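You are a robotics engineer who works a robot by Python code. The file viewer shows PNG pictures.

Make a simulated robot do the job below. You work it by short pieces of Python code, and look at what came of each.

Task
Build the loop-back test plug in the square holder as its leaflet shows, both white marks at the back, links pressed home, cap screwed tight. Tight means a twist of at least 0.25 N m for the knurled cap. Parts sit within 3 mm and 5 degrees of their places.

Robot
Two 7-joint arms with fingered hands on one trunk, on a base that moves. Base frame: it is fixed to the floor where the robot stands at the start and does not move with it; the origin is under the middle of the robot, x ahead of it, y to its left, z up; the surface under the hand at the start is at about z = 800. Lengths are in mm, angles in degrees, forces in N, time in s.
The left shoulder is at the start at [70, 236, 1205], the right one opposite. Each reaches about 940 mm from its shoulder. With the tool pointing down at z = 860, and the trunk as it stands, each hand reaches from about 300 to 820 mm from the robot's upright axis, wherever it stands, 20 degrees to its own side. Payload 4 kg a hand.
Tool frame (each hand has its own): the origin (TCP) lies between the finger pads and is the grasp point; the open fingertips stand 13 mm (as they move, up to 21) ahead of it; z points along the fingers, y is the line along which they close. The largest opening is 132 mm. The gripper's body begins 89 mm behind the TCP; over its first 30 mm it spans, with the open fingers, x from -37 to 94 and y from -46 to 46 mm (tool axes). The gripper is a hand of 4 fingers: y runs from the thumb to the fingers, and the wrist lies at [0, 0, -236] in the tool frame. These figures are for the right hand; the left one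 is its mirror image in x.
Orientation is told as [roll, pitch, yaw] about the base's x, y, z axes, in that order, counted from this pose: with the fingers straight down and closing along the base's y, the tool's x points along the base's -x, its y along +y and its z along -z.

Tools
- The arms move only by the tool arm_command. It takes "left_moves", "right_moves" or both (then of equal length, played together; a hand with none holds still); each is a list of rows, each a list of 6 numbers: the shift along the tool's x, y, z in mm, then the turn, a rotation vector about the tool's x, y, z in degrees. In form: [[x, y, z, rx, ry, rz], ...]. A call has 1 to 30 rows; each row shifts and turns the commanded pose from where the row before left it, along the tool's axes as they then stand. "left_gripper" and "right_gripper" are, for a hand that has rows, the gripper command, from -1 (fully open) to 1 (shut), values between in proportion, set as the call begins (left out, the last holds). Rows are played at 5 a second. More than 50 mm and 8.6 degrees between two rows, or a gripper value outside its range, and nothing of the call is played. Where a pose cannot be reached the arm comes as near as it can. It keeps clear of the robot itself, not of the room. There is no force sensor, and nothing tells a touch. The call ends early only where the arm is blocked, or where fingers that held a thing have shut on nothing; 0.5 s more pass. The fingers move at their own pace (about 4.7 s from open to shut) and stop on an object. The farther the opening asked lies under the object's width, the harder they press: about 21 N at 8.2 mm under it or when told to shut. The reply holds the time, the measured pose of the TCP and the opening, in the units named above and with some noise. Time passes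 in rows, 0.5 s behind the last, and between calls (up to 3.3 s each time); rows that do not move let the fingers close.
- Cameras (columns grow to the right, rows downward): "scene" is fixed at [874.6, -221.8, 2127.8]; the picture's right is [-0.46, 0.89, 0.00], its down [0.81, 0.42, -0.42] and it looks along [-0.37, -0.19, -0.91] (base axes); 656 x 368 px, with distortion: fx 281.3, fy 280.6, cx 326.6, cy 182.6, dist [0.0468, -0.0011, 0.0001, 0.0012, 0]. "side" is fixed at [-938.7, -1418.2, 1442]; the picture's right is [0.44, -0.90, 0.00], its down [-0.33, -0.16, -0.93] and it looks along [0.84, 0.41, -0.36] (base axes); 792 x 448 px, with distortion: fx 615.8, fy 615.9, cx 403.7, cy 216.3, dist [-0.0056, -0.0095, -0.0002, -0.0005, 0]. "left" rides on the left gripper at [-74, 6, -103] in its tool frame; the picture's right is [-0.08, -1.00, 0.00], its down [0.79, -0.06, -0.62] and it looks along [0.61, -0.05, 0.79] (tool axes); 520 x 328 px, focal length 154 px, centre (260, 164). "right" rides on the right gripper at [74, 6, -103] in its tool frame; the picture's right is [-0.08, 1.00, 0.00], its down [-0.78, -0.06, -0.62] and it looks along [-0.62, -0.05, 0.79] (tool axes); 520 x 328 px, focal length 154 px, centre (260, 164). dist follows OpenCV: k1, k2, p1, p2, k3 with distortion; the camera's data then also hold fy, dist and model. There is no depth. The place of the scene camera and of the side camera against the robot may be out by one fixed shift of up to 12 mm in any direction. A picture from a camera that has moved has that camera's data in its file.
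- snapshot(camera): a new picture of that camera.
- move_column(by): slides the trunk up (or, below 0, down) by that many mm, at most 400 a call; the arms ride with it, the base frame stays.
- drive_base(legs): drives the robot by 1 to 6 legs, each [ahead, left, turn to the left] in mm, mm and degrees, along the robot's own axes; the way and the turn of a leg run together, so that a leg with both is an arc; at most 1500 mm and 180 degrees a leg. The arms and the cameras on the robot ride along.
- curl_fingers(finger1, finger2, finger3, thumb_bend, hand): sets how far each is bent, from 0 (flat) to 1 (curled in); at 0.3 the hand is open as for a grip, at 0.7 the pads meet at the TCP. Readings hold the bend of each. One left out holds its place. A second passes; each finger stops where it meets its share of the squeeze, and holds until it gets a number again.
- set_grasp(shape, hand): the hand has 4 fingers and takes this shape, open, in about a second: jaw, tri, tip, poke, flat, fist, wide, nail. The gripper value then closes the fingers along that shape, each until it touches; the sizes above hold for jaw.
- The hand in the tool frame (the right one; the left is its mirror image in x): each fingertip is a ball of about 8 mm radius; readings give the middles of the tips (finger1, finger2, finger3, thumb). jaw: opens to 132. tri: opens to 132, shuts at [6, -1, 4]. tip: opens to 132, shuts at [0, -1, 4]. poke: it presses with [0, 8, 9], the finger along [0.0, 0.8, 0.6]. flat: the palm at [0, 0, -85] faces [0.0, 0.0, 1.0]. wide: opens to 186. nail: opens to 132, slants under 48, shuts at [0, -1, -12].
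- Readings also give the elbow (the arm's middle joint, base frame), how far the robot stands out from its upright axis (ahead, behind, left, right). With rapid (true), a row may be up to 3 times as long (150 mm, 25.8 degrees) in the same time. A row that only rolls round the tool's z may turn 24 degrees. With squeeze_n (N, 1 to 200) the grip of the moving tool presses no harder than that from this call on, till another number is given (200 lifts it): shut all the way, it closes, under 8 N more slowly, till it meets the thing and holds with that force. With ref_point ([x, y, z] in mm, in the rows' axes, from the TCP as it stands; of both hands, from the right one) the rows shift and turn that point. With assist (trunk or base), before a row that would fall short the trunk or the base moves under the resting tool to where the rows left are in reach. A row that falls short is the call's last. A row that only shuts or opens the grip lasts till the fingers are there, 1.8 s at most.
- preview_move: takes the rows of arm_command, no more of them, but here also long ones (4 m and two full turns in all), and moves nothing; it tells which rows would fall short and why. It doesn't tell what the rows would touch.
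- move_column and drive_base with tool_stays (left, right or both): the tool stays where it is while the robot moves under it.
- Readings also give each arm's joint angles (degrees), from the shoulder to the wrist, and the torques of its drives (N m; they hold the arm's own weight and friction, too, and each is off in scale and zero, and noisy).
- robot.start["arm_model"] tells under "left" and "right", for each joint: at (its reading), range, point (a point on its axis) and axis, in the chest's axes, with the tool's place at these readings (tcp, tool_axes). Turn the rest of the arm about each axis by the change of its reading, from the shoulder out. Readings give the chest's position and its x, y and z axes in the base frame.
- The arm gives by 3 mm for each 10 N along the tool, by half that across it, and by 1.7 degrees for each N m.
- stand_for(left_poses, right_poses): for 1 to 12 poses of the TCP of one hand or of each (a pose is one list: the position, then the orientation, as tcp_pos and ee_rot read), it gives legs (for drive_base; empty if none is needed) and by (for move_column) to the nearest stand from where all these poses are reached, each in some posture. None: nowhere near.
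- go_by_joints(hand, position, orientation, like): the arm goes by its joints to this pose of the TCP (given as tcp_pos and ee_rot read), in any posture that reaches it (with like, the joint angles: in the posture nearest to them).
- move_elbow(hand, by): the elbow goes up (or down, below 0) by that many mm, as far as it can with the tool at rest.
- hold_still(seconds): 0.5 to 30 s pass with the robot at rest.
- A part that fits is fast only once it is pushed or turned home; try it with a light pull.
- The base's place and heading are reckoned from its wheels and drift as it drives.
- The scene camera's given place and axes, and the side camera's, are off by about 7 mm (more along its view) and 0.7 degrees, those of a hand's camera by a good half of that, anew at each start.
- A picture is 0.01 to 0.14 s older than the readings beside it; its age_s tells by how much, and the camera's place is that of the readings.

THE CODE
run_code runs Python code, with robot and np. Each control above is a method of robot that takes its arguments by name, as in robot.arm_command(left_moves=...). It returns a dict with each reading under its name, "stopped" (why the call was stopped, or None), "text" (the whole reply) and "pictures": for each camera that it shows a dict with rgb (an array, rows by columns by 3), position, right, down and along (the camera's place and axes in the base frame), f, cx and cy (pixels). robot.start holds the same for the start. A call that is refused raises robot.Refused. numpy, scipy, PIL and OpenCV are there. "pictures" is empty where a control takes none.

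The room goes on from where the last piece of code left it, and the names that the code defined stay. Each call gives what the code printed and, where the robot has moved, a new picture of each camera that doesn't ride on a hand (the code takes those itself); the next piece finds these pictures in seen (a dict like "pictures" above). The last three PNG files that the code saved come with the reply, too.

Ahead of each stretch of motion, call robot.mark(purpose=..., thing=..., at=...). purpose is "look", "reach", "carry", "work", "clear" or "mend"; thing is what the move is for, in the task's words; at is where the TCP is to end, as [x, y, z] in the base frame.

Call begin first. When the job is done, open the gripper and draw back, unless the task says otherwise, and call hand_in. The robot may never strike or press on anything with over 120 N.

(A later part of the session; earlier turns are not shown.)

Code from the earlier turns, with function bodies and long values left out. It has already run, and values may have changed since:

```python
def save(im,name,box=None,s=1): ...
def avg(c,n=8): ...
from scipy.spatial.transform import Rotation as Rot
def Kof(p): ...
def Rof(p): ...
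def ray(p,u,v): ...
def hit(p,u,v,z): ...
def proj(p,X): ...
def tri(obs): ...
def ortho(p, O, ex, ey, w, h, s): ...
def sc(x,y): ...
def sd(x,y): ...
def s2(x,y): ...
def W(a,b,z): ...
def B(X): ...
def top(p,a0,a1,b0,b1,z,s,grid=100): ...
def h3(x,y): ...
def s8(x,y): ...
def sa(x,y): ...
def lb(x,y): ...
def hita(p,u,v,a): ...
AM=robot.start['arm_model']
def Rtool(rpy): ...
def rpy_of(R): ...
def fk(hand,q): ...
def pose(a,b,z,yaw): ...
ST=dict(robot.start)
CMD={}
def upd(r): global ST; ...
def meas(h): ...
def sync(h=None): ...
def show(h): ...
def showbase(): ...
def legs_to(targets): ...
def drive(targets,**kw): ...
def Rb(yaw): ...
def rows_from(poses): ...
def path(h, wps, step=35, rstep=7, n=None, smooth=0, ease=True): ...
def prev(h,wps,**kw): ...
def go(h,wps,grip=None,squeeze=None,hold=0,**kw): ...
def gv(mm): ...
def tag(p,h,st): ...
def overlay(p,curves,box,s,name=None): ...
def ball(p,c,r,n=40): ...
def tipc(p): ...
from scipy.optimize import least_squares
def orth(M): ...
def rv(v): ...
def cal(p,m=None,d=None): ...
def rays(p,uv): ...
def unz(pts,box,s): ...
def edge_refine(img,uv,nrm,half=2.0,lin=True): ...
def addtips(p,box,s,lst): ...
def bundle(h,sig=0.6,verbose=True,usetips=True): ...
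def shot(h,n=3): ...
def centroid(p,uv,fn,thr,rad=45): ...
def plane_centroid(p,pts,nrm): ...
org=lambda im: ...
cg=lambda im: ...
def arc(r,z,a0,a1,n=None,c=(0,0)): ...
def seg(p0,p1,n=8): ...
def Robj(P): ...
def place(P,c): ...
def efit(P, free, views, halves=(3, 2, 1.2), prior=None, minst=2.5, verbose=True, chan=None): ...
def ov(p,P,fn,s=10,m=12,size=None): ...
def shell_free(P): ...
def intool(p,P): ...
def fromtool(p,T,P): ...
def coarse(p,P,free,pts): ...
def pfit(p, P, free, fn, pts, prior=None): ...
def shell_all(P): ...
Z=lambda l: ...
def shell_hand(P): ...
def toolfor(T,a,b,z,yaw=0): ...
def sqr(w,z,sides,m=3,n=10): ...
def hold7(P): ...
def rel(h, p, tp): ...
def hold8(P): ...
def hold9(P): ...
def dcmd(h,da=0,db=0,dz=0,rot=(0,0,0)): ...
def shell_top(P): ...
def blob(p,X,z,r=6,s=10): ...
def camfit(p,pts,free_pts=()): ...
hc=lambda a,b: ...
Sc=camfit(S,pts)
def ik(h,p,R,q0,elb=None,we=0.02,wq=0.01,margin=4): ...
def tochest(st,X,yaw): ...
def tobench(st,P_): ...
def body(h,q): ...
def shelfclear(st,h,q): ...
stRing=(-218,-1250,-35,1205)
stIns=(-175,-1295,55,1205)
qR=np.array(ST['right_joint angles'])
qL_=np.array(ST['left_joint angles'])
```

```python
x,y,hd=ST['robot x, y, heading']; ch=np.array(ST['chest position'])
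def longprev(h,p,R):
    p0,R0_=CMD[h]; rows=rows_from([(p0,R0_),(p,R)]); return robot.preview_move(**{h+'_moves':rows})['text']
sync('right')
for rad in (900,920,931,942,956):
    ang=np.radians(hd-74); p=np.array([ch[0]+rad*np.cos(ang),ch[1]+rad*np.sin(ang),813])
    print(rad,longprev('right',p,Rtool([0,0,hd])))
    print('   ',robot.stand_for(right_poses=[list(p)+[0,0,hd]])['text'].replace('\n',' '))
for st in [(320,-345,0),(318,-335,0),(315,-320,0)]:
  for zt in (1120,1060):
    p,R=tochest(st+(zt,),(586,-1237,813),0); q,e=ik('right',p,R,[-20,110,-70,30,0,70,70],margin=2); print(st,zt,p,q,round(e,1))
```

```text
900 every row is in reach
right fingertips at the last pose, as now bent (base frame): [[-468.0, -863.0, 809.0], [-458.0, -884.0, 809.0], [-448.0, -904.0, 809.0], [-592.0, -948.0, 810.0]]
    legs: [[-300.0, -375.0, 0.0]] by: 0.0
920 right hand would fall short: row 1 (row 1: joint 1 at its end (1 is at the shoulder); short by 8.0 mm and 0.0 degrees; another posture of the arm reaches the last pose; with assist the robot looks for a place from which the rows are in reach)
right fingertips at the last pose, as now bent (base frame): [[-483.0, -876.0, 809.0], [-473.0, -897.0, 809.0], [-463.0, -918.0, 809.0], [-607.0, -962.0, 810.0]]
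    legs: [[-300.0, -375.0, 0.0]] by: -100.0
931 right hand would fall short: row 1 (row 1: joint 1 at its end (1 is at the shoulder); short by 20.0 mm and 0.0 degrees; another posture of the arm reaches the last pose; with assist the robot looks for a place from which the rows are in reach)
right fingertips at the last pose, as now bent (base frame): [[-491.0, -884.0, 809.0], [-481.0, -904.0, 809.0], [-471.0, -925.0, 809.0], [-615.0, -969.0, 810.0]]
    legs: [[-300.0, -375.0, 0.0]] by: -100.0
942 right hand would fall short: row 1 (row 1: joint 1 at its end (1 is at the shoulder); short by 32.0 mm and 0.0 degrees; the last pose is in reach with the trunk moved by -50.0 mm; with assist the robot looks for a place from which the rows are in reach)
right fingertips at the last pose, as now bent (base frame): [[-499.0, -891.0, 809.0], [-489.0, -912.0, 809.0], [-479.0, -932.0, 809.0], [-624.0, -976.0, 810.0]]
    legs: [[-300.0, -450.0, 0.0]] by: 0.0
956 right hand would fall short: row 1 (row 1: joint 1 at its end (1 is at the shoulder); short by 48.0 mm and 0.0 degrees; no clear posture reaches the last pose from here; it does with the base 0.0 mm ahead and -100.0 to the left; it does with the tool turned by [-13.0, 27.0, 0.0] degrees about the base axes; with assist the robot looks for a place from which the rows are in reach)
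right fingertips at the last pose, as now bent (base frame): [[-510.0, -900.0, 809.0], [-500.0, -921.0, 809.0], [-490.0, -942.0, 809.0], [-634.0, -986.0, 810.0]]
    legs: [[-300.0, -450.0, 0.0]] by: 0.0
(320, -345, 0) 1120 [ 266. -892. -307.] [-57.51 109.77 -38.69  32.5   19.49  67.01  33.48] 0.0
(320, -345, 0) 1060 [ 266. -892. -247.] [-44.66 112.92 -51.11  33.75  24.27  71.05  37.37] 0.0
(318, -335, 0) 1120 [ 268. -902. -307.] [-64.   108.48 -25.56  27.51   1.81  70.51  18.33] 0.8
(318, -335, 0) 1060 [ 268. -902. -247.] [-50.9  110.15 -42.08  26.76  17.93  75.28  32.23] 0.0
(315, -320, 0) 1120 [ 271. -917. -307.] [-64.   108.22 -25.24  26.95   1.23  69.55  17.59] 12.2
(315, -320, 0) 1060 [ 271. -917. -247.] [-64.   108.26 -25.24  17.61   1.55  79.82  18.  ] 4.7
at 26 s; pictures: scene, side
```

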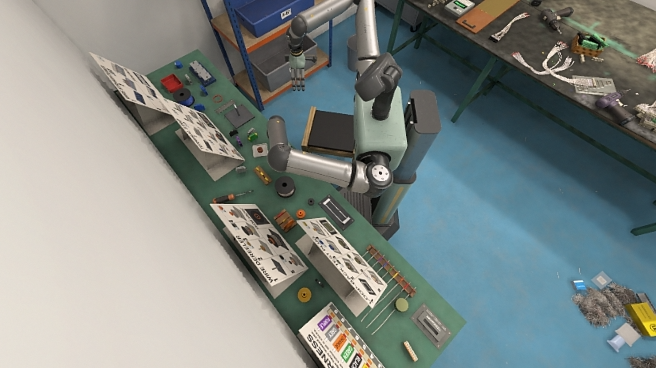

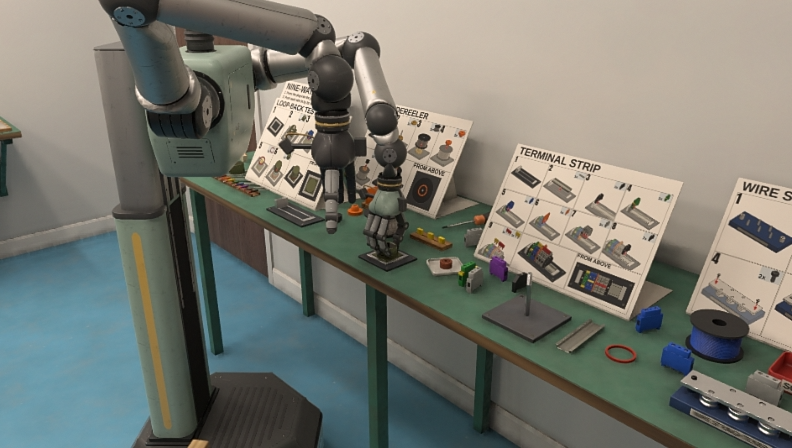

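```python
robot.mark(purpose='clear',thing='plug shell',at=[float(v) for v in W(560,-450,1070)])
def go_multi(h,parts,grip=None,squeeze=None):
    start=CMD[h]; rows=[]
    for wps,kw in parts:
        ps=path(h,wps,**kw); rows+=rows_from(ps); CMD[h]=ps[-1]
    a={h+'_moves':rows}
    if grip is not None: a[h+'_gripper']=float(grip)
    if squeeze is not None: a['squeeze_n']=squeeze
    try: r=upd(robot.arm_command(**a))
    except Exception: CMD[h]=start; raise
    p,R=meas(h); print('err',B(p-CMD[h][0]),Rot.from_matrix(R@CMD[h][1].T).as_rotvec(degrees=True))
    if r.get('stopped'): print(r['text']); sync(h)
    return r
r=go_multi('left',[([dcmd('left',0,-0.5,3)],dict(n=4)),([dcmd('left',0,-0.5,70),(W(560,-450,1070),Rb(90))],dict(step=35,smooth=40))],grip=gv(76))
show('left')
L13=shot('left'); D13=avg('side',3); R13=shot('right')
save(overlay(D13,[],(355,225,420,274),16),'a.png')
save(np.hstack([overlay(R13,[],(378,72,460,142),9),overlay(L13,[],(220,110,302,180),9)]),'b.png')
STOOL=np.array([(302,-826),(53,-505),(-230,-722),(18,-1049)],float)
def dpoly(p,P_):
    d=[]
    for a,b in zip(P_,np.roll(P_,1,0)):
        t=np.clip((p-a)@(b-a)/((b-a)@(b-a)),0,1); d.append(np.linalg.norm(p-a-t*(b-a)))
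    return min(d)
def route(targets,off=(0,0)):
    x,y,hd=ST['robot x, y, heading']; p=B(np.array([x,y,0]))[:2]-np.array(off); hd+=21
    for leg in legs_to(targets):
        m=[]
        for i in range(40):
            th=np.radians(hd+leg[2]/80); p=p+np.array([[np.cos(th),-np.sin(th)],[np.sin(th),np.cos(th)]])@np.array(leg[:2])/40; hd+=leg[2]/40
            st=(p[0],p[1],hd,ST['chest position'][2]); bd=np.vstack([body(h,ST[h+'_joint angles']) for h in ('left','right')]); X=tobench(st,bd[:,:3])
            low=X[:,2]-bd[:,3]<1075
            m.append([dpoly(p,STOOL)-288,p[1]+1626-288,p[0]+940-260,min(shelfclear(st,h,ST[h+'_joint angles']) for h in ('left','right')),-(X[low,0]+bd[low,3]).max(),np.hypot(p[0]-520,p[1]+574)-288,np.hypot(p[0]+950,p[1]+1450)-418])
        print(np.round(leg),'end',np.round(p),round(hd),'min stool,shelf,rear,armshelf,-max a low,leg,bucket',np.round(np.min(m,0)))
route([(-50,-130,-25),(-440,-370,20),(-630,-720,55),(-500,-1030,60),(-270,-1240,60),(-175,-1295,60)])
```

```text
err [ 0.08 -2.01  2.5 ] [-0.39 -0.17  0.  ]
left t 29.8 bench [ 560.08 -452.01 1072.5 ] rot [-0.3, 0.3, 69.0] gap 77.2 
  q [133.6, 23.9, -101.1, 126.1, -70.9, 35.7, 57.5] tau [13.91, -1.0, 6.11, -7.12, 0.11, -0.01, -0.27] 
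  elbow [ 716.5  -199.26 1429.7 ] chest [ 250.52 -242.42 1204.6 ] tips [[-22.8, 46.0, 5.4], [-0.1, 47.4, 6.0], [23.4, 45.8, 5.2], [0.3, -47.8, 3.6]]
[-307.  -75.   18.] end [ -50. -130.] -25 min stool,shelf,rear,armshelf,-max a low,leg,bucket [  36. 1102.  630.  749. -608.  152. 1180.]
[-389. -264.   45.] end [-440. -370.] 20 min stool,shelf,rear,armshelf,-max a low,leg,bucket [ 102.  968.  240.  763. -356.  442.  776.]
[-370. -165.   35.] end [-630. -720.] 55 min stool,shelf,rear,armshelf,-max a low,leg,bucket [  95.  618.   50.  647. -102.  699.  379.]
[-192. -276.    5.] end [ -500. -1030.] 60 min stool,shelf,rear,armshelf,-max a low,leg,bucket [  84.  308.   53.  378. -115.  829.  198.]
[ -67. -304.    0.] end [ -270. -1240.] 60 min stool,shelf,rear,armshelf,-max a low,leg,bucket [  57.   98.  186.  171. -345.  745.  198.]
[  -0. -110.    0.] end [ -175. -1295.] 60 min stool,shelf,rear,armshelf,-max a low,leg,bucket [  25.   43.  412.  152. -440.  713.  296.]
at 30 s; pictures: scene, side, a.png, b.png
```

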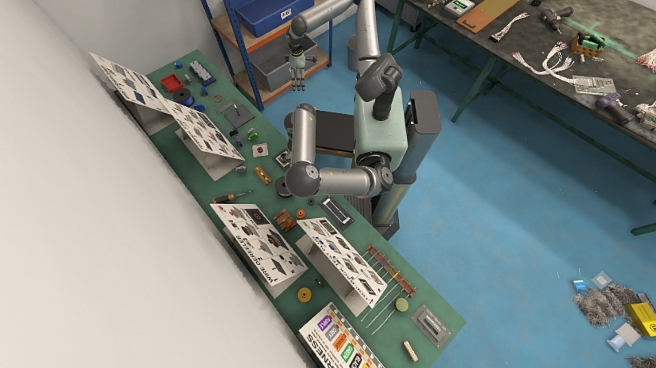

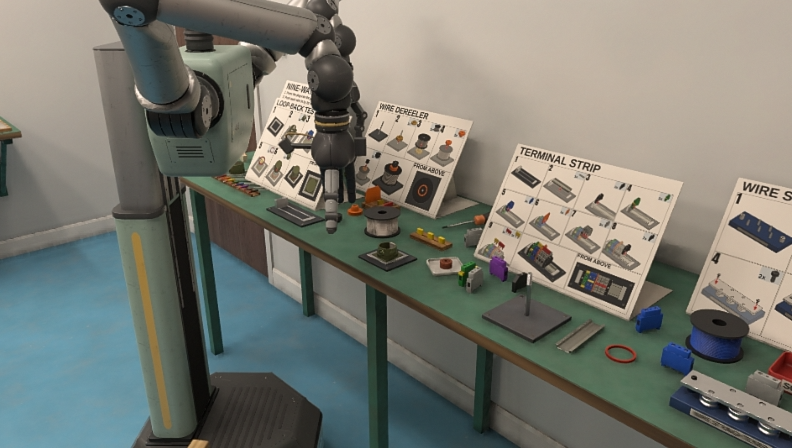

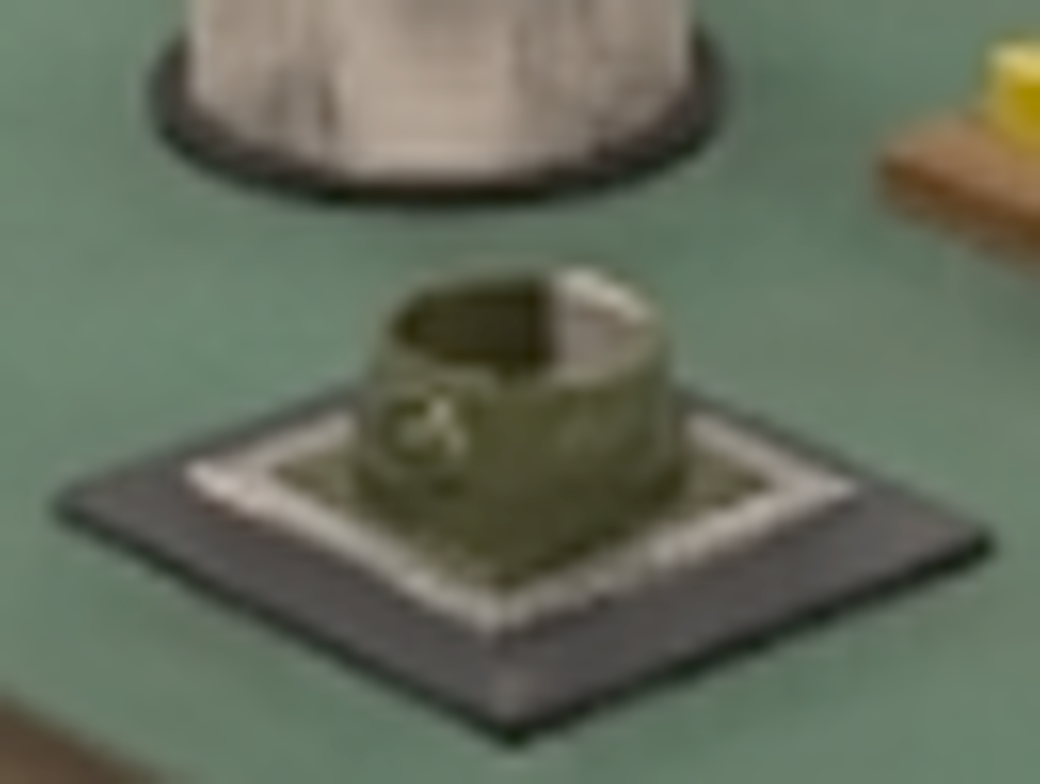

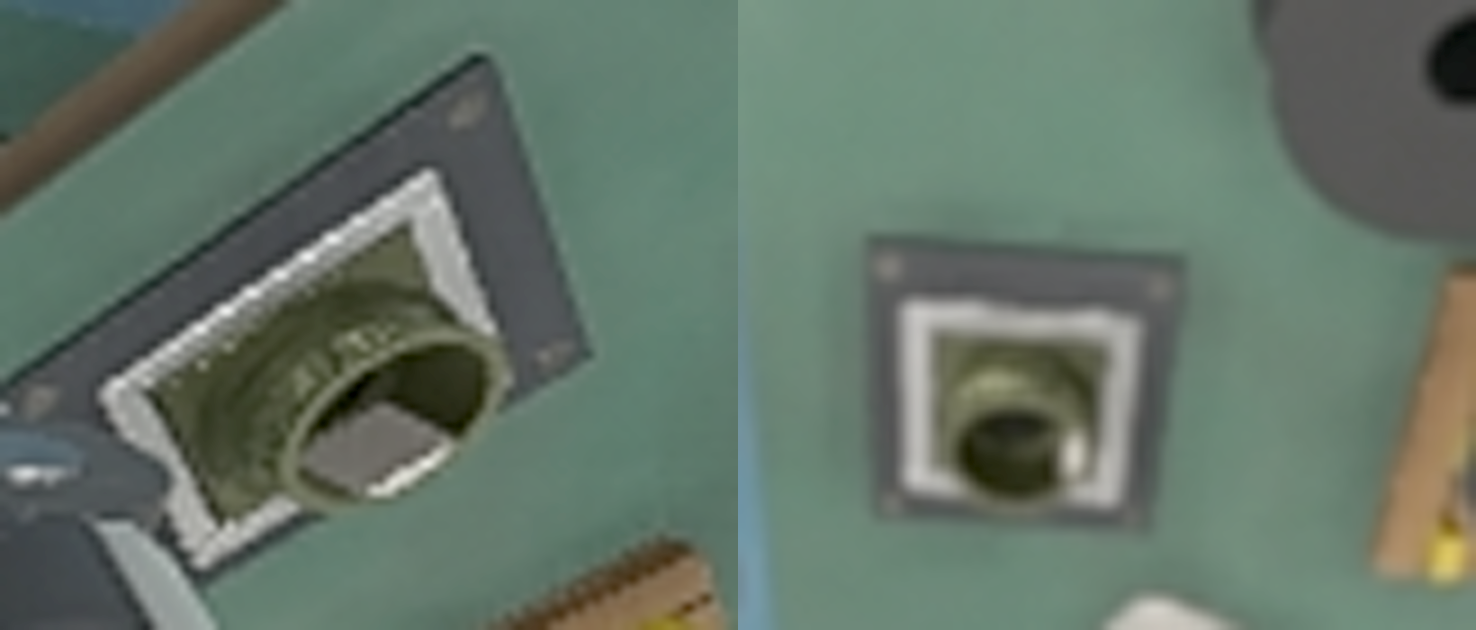

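```python
robot.mark(purpose='reach',thing='blue insert',at=[float(v) for v in W(619,-1615,835)])
r=drive([(-50,-140,-25),(-430,-380,20),(-605,-690,55)])
R14=shot('right'); L14=shot('left'); S14=dict(Sc,rgb=avg('scene',2)['rgb'])
def stoolc(off=(0,0),dh=0): 
    o=[]
    for a,b in zip(STOOL,np.roll(STOOL,1,0)): o.append(np.array([W(*(p+off),460) for p in np.linspace(a,b,30)]))
    o.append(np.array([W(*(p+off),0) for p in np.linspace((177,-1632),(-705,-1620),50)]))
    o.append(np.array([W(*(p+off),800) for p in np.linspace((456,-400),(447,-1690),70)]))
    return o
overlay(cal(R14),stoolc(),(0,0,520,328),3,'r.png');overlay(cal(L14),stoolc(),(0,0,520,328),3,'l.png');
```

```text
base [-608.42 -715.99] heading(bench) 56.6 stands out [454.0, 288.0, 412.0, 580.0] trunk [-685.0, 255.0]
at 37 s; pictures: scene, side, r.png, l.png
```

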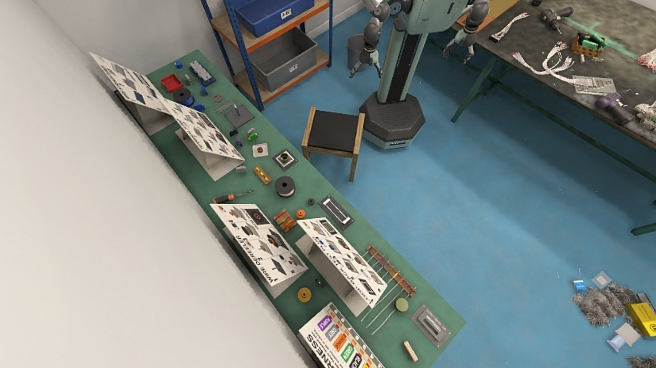

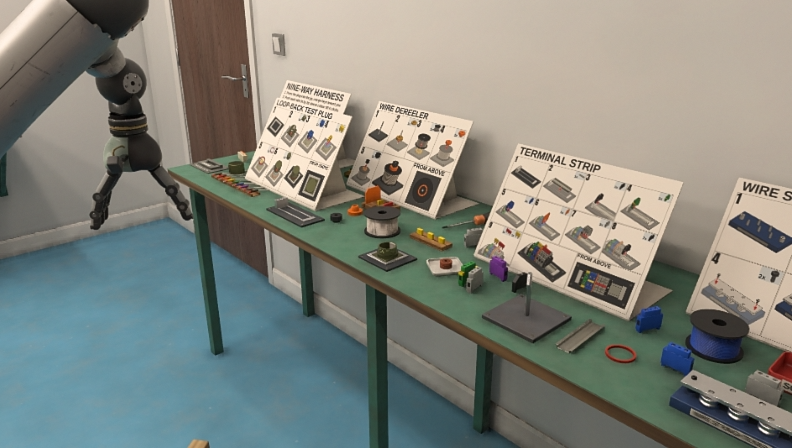

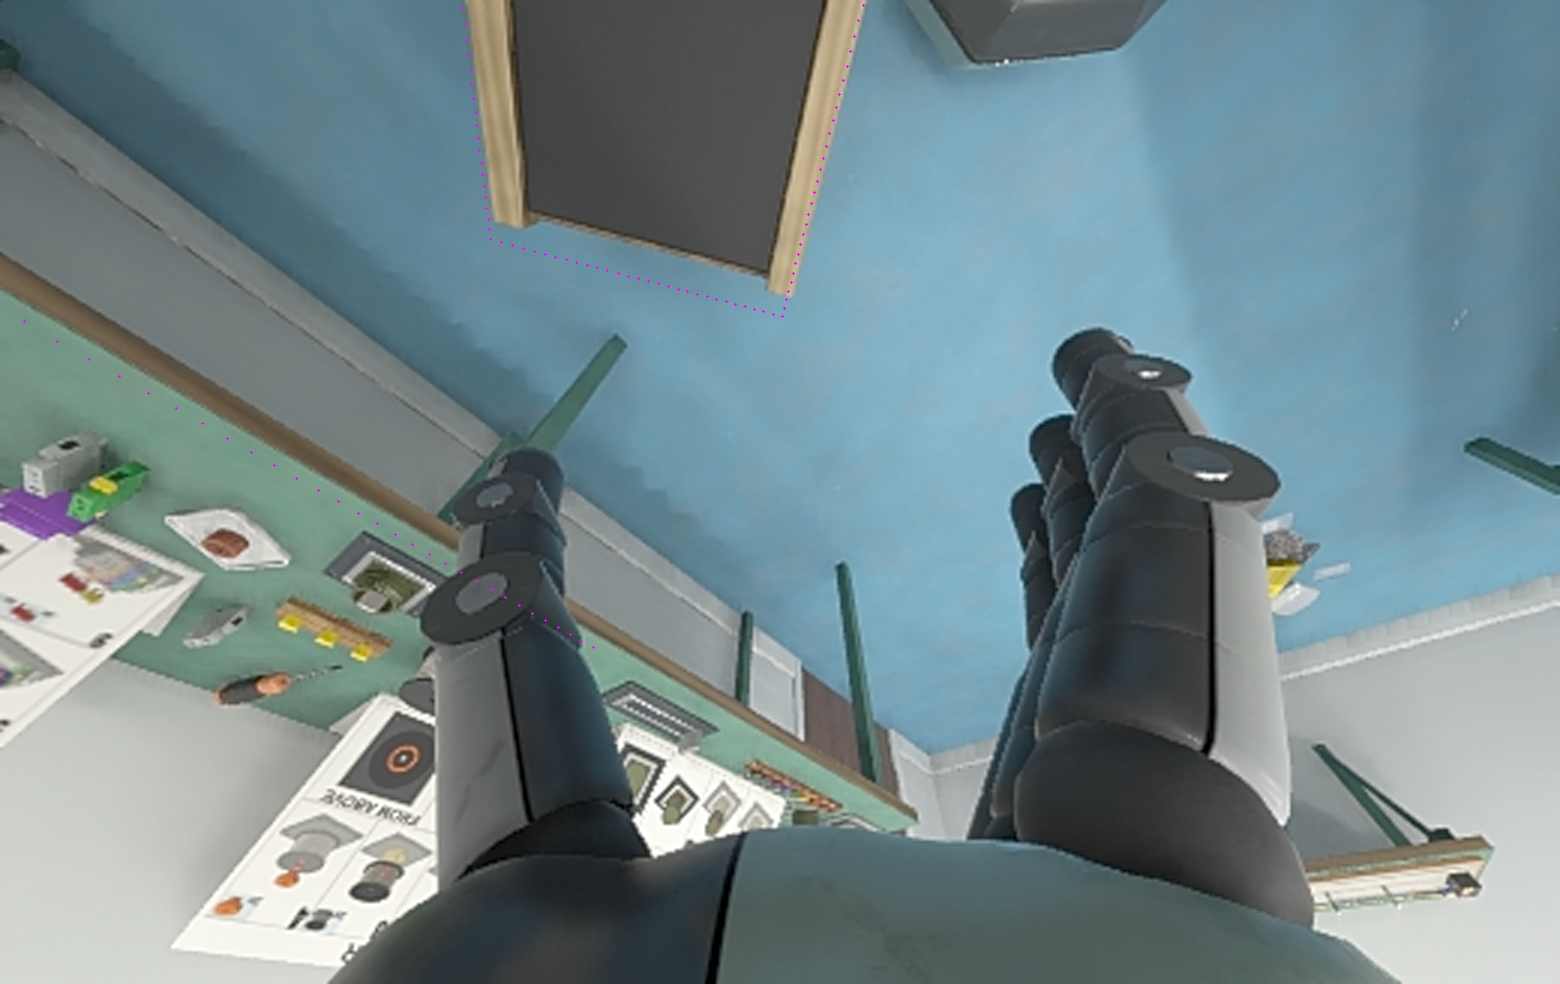

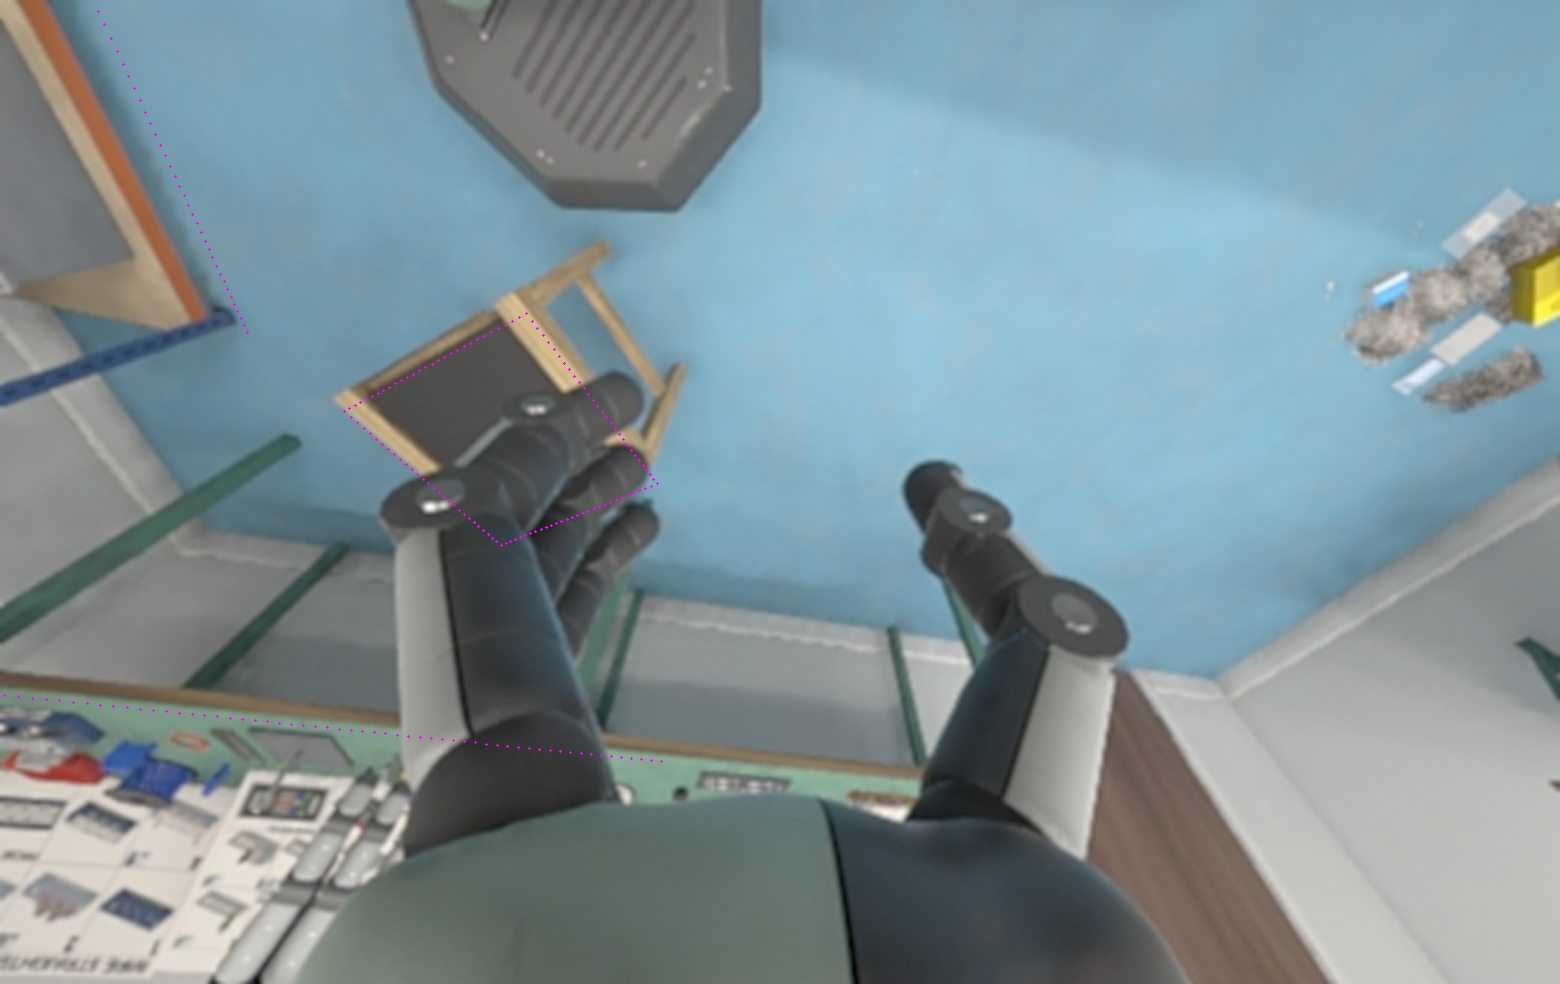

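```python
DR=np.zeros(3)
def m2o(X,d=None):
    d=DR if d is None else d; X=np.array(X,float); c=np.array([300,-800,0.]); return rv([0,0,d[2]])@(X-c)+c+[d[0],d[1],0]
def o2m(X):
    c=np.array([300,-800,0.]); return rv([0,0,-DR[2]])@(np.array(X,float)-c-[DR[0],DR[1],0])+c
def fitdrift(obs):
    global DR
    f=lambda d: np.concatenate([proj(cal(p),W(*m2o(X,d)))[0]-np.array(h3(*u)) for p,X,u in obs])
    s=least_squares(f,DR); DR=s.x; print('drift',DR,'res',np.round(s.fun,1))
    c=B(np.array(ST['chest position'])); x,y,hd=ST['robot x, y, heading']
    print('robot in map',o2m(B(np.array([x,y,0])))[:2],o2m(c)[:2],hd+21-DR[2])
def mt(targets): return [tuple(m2o((a,b,0))[:2])+(h+DR[2],) for a,b,h in targets]
def route(targets):
    x,y,hd=ST['robot x, y, heading']; p=o2m(B(np.array([x,y,0])))[:2]; hd+=21-DR[2]
    for leg in legs_to(mt(targets)):
        m=[]
        for i in range(40):
            th=np.radians(hd+leg[2]/80); p=p+np.array([[np.cos(th),-np.sin(th)],[np.sin(th),np.cos(th)]])@np.array(leg[:2])/40; hd+=leg[2]/40
            st=(p[0],p[1],hd,ST['chest position'][2]); bd=np.vstack([body(h,ST[h+'_joint angles']) for h in ('left','right')]); X=tobench(st,bd[:,:3])
            low=X[:,2]-bd[:,3]<1075
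            m.append([dpoly(p,STOOL)-288,p[1]+1626-288,p[0]+940-260,min(shelfclear(st,h,ST[h+'_joint angles']) for h in ('left','right')),-(X[low,0]+bd[low,3]).max(),np.hypot(p[0]-520,p[1]+574)-288,np.hypot(p[0]+950,p[1]+1450)-418])
        print(np.round(leg),'end',np.round(p),round(hd),'min stool,shelf,rear,armshelf,-max a low,leg,bucket',np.round(np.min(m,0)))
fitdrift([(R14,(302,-826,460),(494,222)),(R14,(53,-505,460),(791,296)),(L14,(18,-1049,460),(334,399)),(L14,(-230,-722,460),(516,292)),(L14,(586,-1237,802),(189,741)),(R14,(498,-680,806),(366,533)),(R14,(595,-681,806),(326,569)),(L14,(158,-1633,0),(232,315))])
route([(-490,-1020,60),(-225,-1258,60)])
```

```text
drift [-27.47  -6.15   0.67] res [ 1.1 -0.3  1.3  0.5 -0.4 -0.6 -0.3  0.   0.2  0.  -1.1 -0.3 -0.7  0.6  1.5  0.8]
robot in map [-579.84 -699.58] [-576.27 -700.28] 55.931678426880104
[-224. -246.    4.] end [ -490. -1020.] 60 min stool,shelf,rear,armshelf,-max a low,leg,bucket [  45.  318.  102.  387. -124.  808.  212.]
[ -74. -348.    0.] end [ -225. -1258.] 60 min stool,shelf,rear,armshelf,-max a low,leg,bucket [  33.   80.  197.  163. -389.  723.  213.]
at 37 s; pictures: none, as the robot has not moved
```

```python
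tg=[(-530,-970,60),(-265,-1255,60)]
route(tg)
robot.mark(purpose='reach',thing='blue insert',at=[float(v) for v in W(*m2o((619,-1615,835)))])
r=drive(mt(tg))
R15=shot('right'); L15=shot('left')
def stoolc(): 
    o=[]
    for a,b in zip(STOOL,np.roll(STOOL,1,0)): o.append(np.array([W(*m2o((*p,460))) for p in np.linspace(a,b,30)]))
    o.append(np.array([W(*m2o((*p,0))) for p in np.linspace((177,-1632),(-705,-1620),50)]))
    o.append(np.array([W(*m2o((*p,800))) for p in np.linspace((456,-400),(447,-1690),70)]))
    return o
overlay(cal(R15),stoolc(),(0,0,520,328),3,'r.png');overlay(cal(L15),stoolc(),(0,0,520,328),3,'l.png');
```

```text
[-203. -186.    4.] end [-530. -970.] 60 min stool,shelf,rear,armshelf,-max a low,leg,bucket [ 54. 368. 101. 437. -84. 818. 220.]
[-114. -372.    0.] end [ -265. -1255.] 60 min stool,shelf,rear,armshelf,-max a low,leg,bucket [  62.   83.  157.  156. -349.  751.  216.]
base [ -277.08 -1280.87] heading(bench) 60.8 stands out [455.0, 288.0, 411.0, 581.0] trunk [-685.0, 255.0]
at 41 s; pictures: scene, side, r.png, l.png
```

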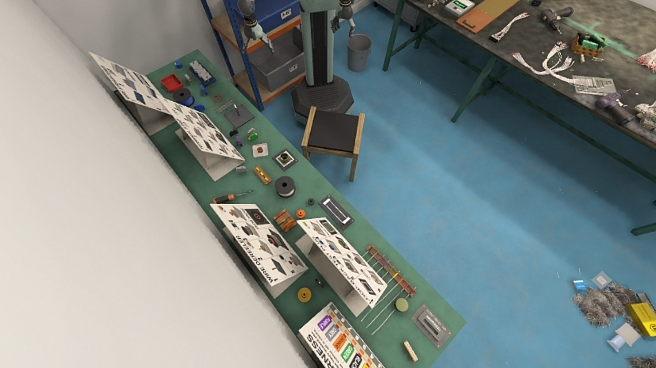

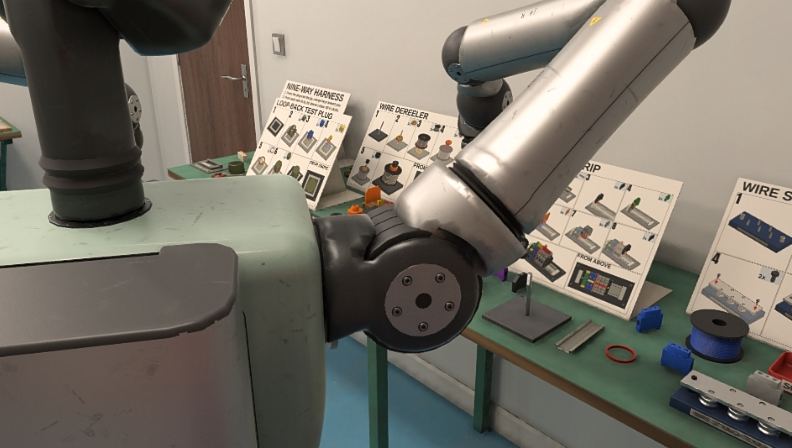

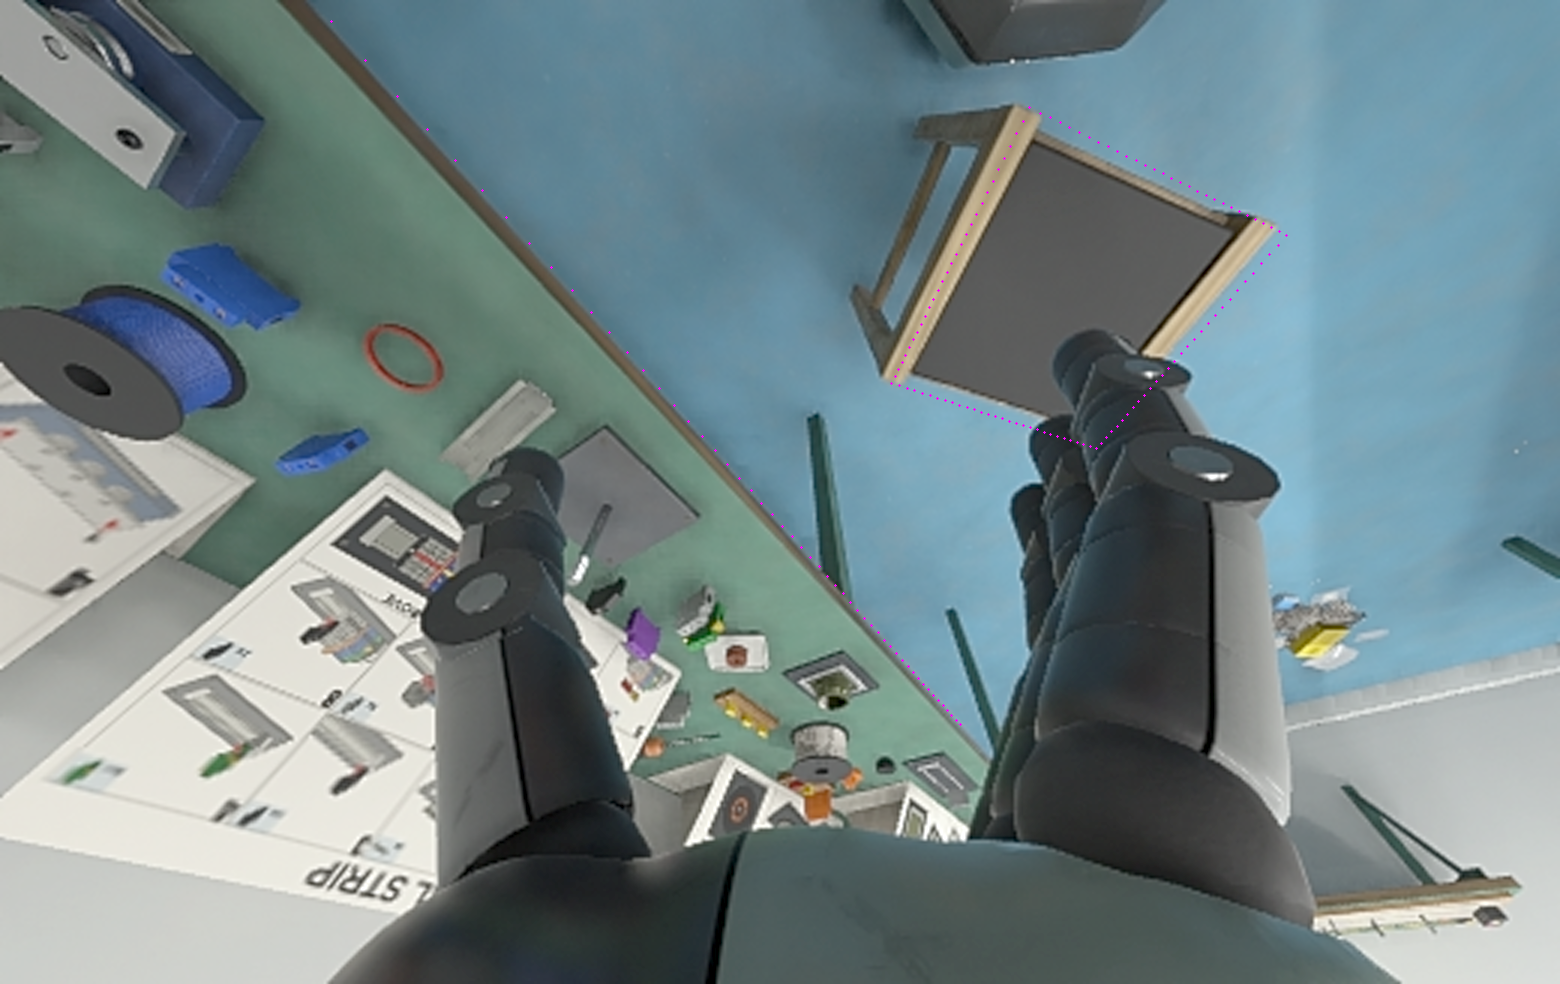

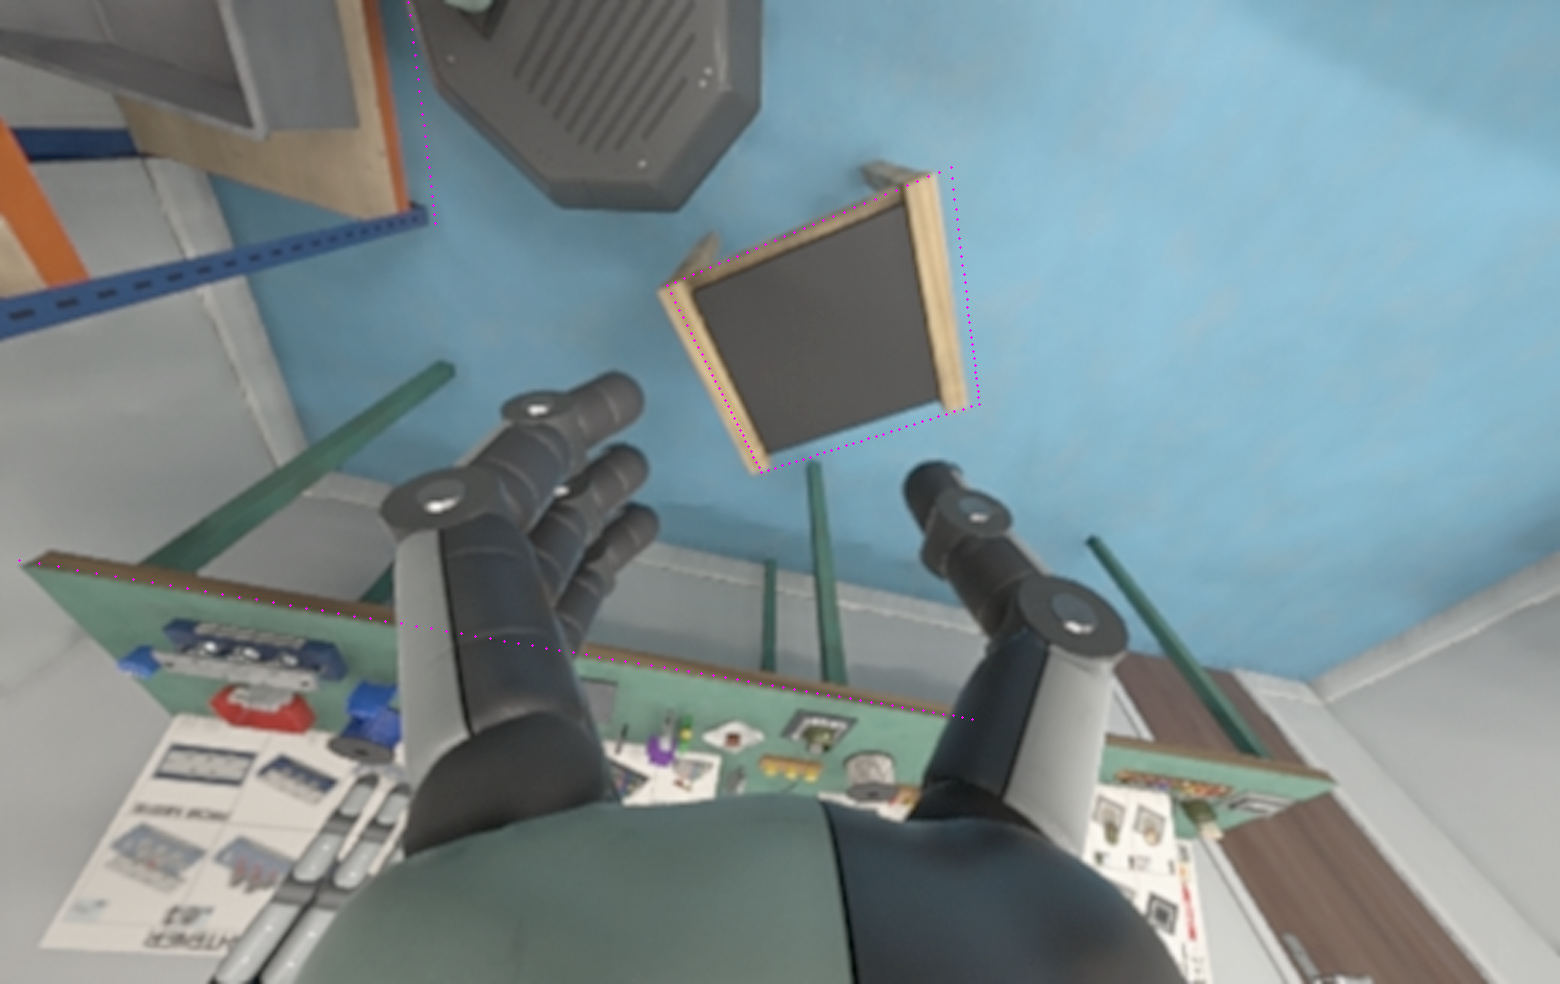

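```python
fitdrift([(R15,(302,-826,460),(882,378)),(R15,(18,-1049,460),(1018,103)),(R15,(-230,-722,460),(1278,226)),(L15,(18,-1049,460),(657,292)),(L15,(-230,-722,460),(935,172)),(L15,(53,-505,460),(968,406)),(L15,(302,-826,460),(754,475)),(R15,(586,-1237,802),(404,357)),(R15,(498,-680,806),(840,651)),(L15,(158,-1633,0),(426,213))])
c=o2m(B(np.array(ST['chest position']))); hd=ST['robot x, y, heading'][2]+21-DR[2]
for st in [(c[0],c[1],hd),(-200,-1280,62),(-185,-1290,62)]:
  for zt in (1205,1130):
    p,R=tochest(st+(zt,),(619,-1615,835),0); q,e=ik('right',p,R,[-20,110,-70,30,0,70,70],margin=2); print(st,zt,p,np.hypot(p[0],p[1]),q,round(e,1),shelfclear(st+(zt,),'right',q))
X=m2o((586,-1237,802)); print(X)
save(top(cal(R15),X[0]-110,X[0]+110,X[1]-130,X[1]+130,802,5,20),'a.png')
print(o2m(B(hit(cal(L15),*h3(128,667),834))))
```

```text
drift [-17.16 -18.31   0.99] res [ 0.   0.8 -0.7 -0.4 -0.1  0.9 -0.3 -0.6  0.4 -0.1  0.5 -0.1 -0.1 -0.2 -0.7 -1.2  1.7  0.6  0.8  1.9]
robot in map [ -267.82 -1252.82] [ -265.87 -1251.47] 59.810451136401554
(np.float64(-265.86685768435325), np.float64(-1251.4685263553433), np.float64(59.810451136401554)) 1205 [ 130.74 -947.66 -370.  ] 956.6318456744148 [-64.    95.42 -25.98  25.8    0.54  64.09  65.17] 21.3 125.78996936269985
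(np.float64(-265.86685768435325), np.float64(-1251.4685263553433), np.float64(59.810451136401554)) 1130 [ 130.74 -947.66 -295.  ] 956.6318456744148 [-64.    95.61 -26.22  14.43   0.9   77.06  65.72] 8.5 126.7076853426432
(-200, -1280, 62) 1205 [  88.71 -880.41 -370.  ] 884.8649614489208 [-11.8  105.03 -82.24  52.32   6.77  52.33  69.37] 0.0 146.2843418440361
(-200, -1280, 62) 1130 [  88.71 -880.41 -295.  ] 884.8649614489208 [ -6.58 113.83 -85.99  57.14   4.99  56.55  67.78] 0.0 145.32968999745913
(-185, -1290, 62) 1205 [  90.5  -862.47 -370.  ] 867.2029750871475 [-11.93 108.45 -82.68  59.57   7.27  48.42  69.76] 0.0 147.1805019706808
(-185, -1290, 62) 1130 [  90.5  -862.47 -295.  ] 867.2029750871475 [ -7.09 117.15 -86.05  63.88   5.67  53.07  68.34] 0.0 145.66988374860975
[  576.34 -1250.31   802.  ]
[  593.56 -1613.19   834.  ]
at 41 s; pictures: a.png
```

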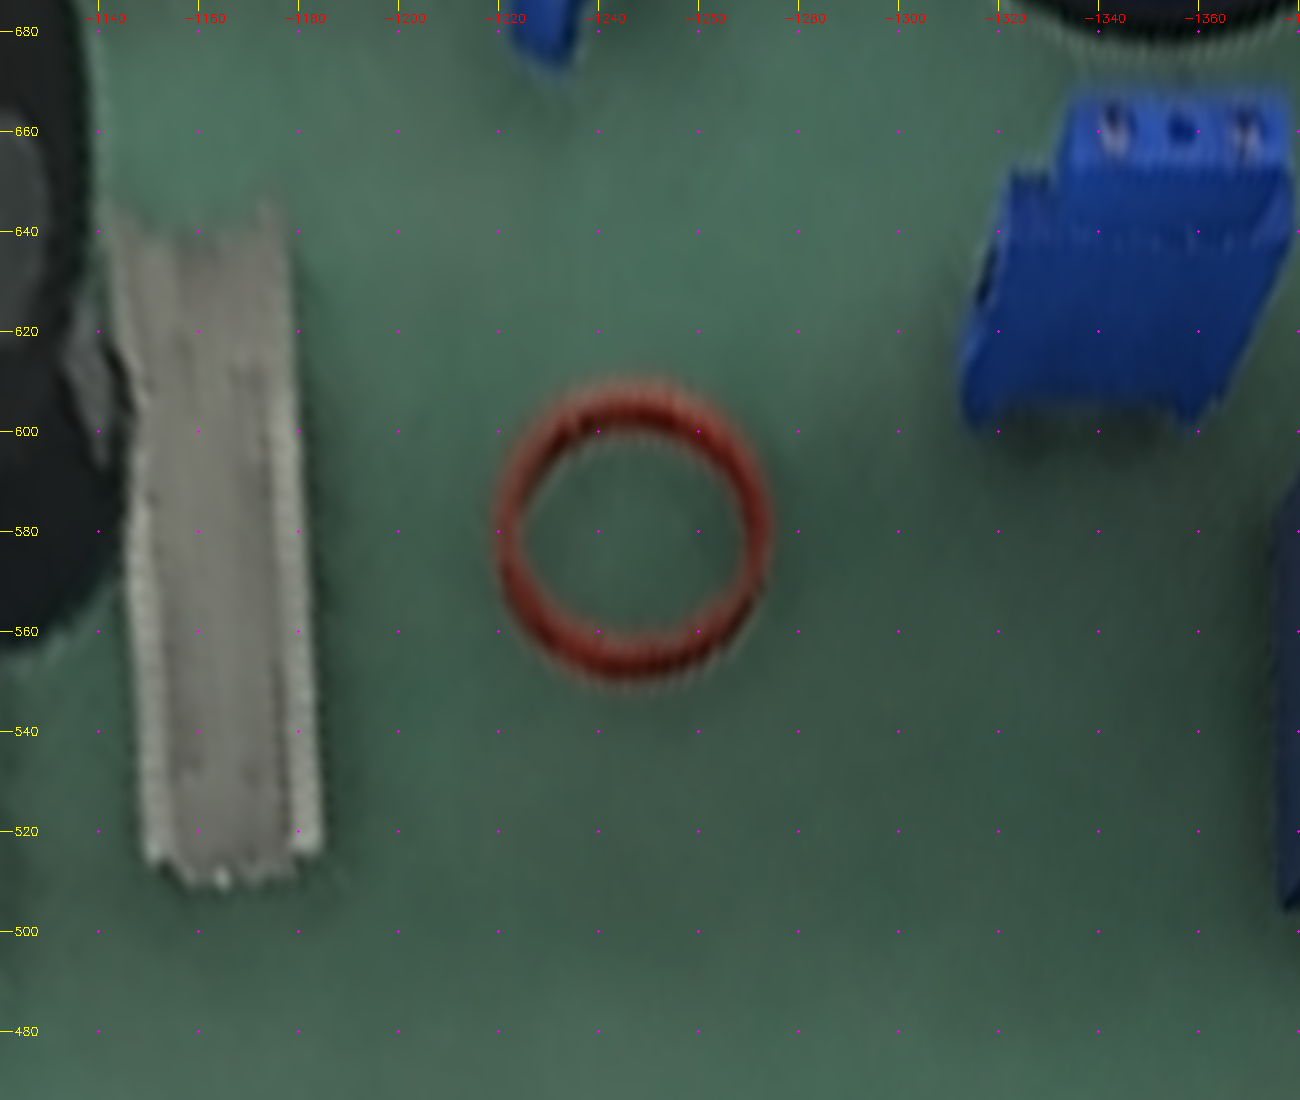

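```python
tg=[(-199,-1287,62)]
route(tg)
robot.mark(purpose='reach',thing='blue insert',at=[float(v) for v in W(*m2o((615,-1615,835)))])
r=drive(mt(tg))
def stnow():
    c=o2m(B(np.array(ST['chest position']))); ax=np.array(ST['chest axes'])[0]; return (c[0],c[1],np.degrees(np.arctan2(ax[1],ax[0]))+21-DR[2],c[2])
st=stnow(); print(st)
p,R=tochest(st,(600,-1605,965),0); qpre,e=ik('right',p,R,[-15,120,-70,50,0,60,70]); print(qpre,e)
q0=np.array(ST['right_joint angles'])
for s in np.linspace(0,1,8):
    q=q0+(qpre-q0)*s; t,Rm,pts=fk('right',q); print(np.round(tobench(st,t)[0]),np.round(tobench(st,pts[3])[0]),round(np.degrees(np.arccos(-orth(Rm)[2,2]))),round(shelfclear(st,'right',q)))
prev('right',[(W(*m2o((600,-1605,965))),Rb(DR[2])),(W(*m2o((615,-1615,835))),Rb(DR[2]))])
```

```text
[  4. -77.   2.] end [ -199. -1287.] 62 min stool,shelf,rear,armshelf,-max a low,leg,bucket [  34.   51.  414.  155. -412.  725.  293.]
base [ -204.03 -1314.63] heading(bench) 63.2 stands out [455.0, 288.0, 412.0, 580.0] trunk [-685.0, 255.0]
(np.float64(-193.93870932700662), np.float64(-1286.7875222907253), np.float64(61.96231558824273), np.float64(1205.1))
[ -4.82 124.7  -86.45  69.03   3.08  55.61  66.52] 0.001319350635440632
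[  362. -1136.  1061.] [  293. -1419.  1437.] 0 166
[  403. -1149.  1028.] [  300. -1423.  1427.] 7 166
[  452. -1181.   995.] [  306. -1428.  1417.] 12 165
[  503. -1236.   967.] [  311. -1435.  1407.] 13 162
[  548. -1311.   945.] [  315. -1442.  1398.] 13 158
[  581. -1403.   936.] [  318. -1450.  1390.] 10 153
[  599. -1504.   942.] [  319. -1458.  1383.] 6 148
[  600. -1605.   965.] [  319. -1466.  1378.] 0 141
20 every row is in reach
right fingertips at the last pose, as now bent (base frame): [[-9.0, -1662.0, 831.0], [12.0, -1670.0, 831.0], [34.0, -1678.0, 831.0], [-39.0, -1810.0, 833.0]]
at 43 s; pictures: scene, side
```

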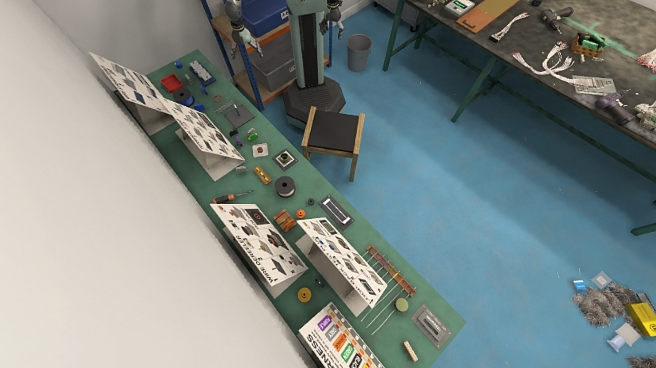

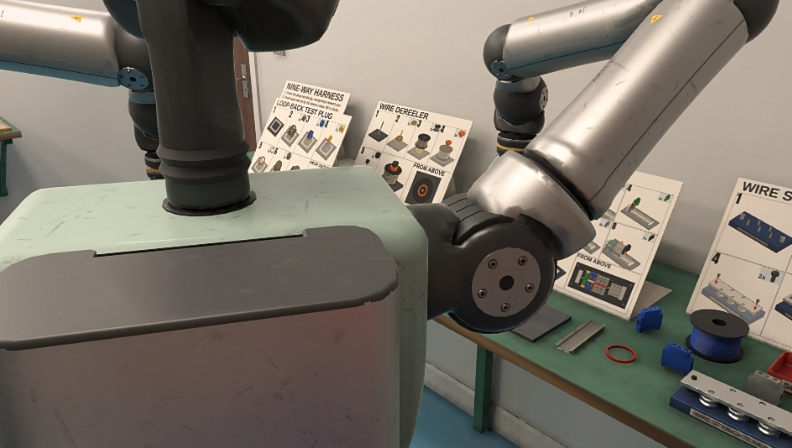

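```python
def byjoints(h,p,R,like):
    r=upd(robot.go_by_joints(hand=h,position=[float(v) for v in p],orientation=[float(v) for v in rpy_of(R)],like=[float(v) for v in like])); sync(); 
    if not r.get('stopped'): print('err',B(meas(h)[0]-p)); CMD[h]=(np.array(p,float),R)
    return r
R16=shot('right')
r=byjoints('right',W(*m2o((605,-1608,965))),Rb(DR[2]),qpre)
show('right'); print(shelfclear(stnow(),'right',ST['right_joint angles']))
R17=shot('right')
save(R17['rgb'],'r.png',s=3); save(R16['rgb'],'b.png',s=3)
X=m2o((615,-1615,834)); print(X)
save(np.hstack([top(cal(R17),round(X[0])-50,round(X[0])+50,round(X[1])-50,round(X[1])+50,z,7,10) for z in (800,834)]),'a.png')
```

```text
err [-0.8 -0.4 -0.3]
right t 46.8 bench [  600.95 -1621.33   964.7 ] rot [0.1, 0.2, -20.1] gap 132.0 
  q [-2.5, 124.2, -85.9, 67.4, -1.6, 56.8, 63.0] tau [0.81, 30.43, -1.13, -4.93, 0.08, 0.09, 0.03] 
  elbow [  310.31 -1490.92  1375.1 ] chest [ -202.7  -1313.91  1204.2 ] tips [[23.0, 74.3, 4.8], [0.4, 73.3, 4.3], [-23.5, 74.2, 5.1], [0.1, -73.8, 3.9]]
134.9394673662452
[  611.87 -1627.75   834.  ]
at 47 s; pictures: scene, side, r.png, b.png, a.png
```

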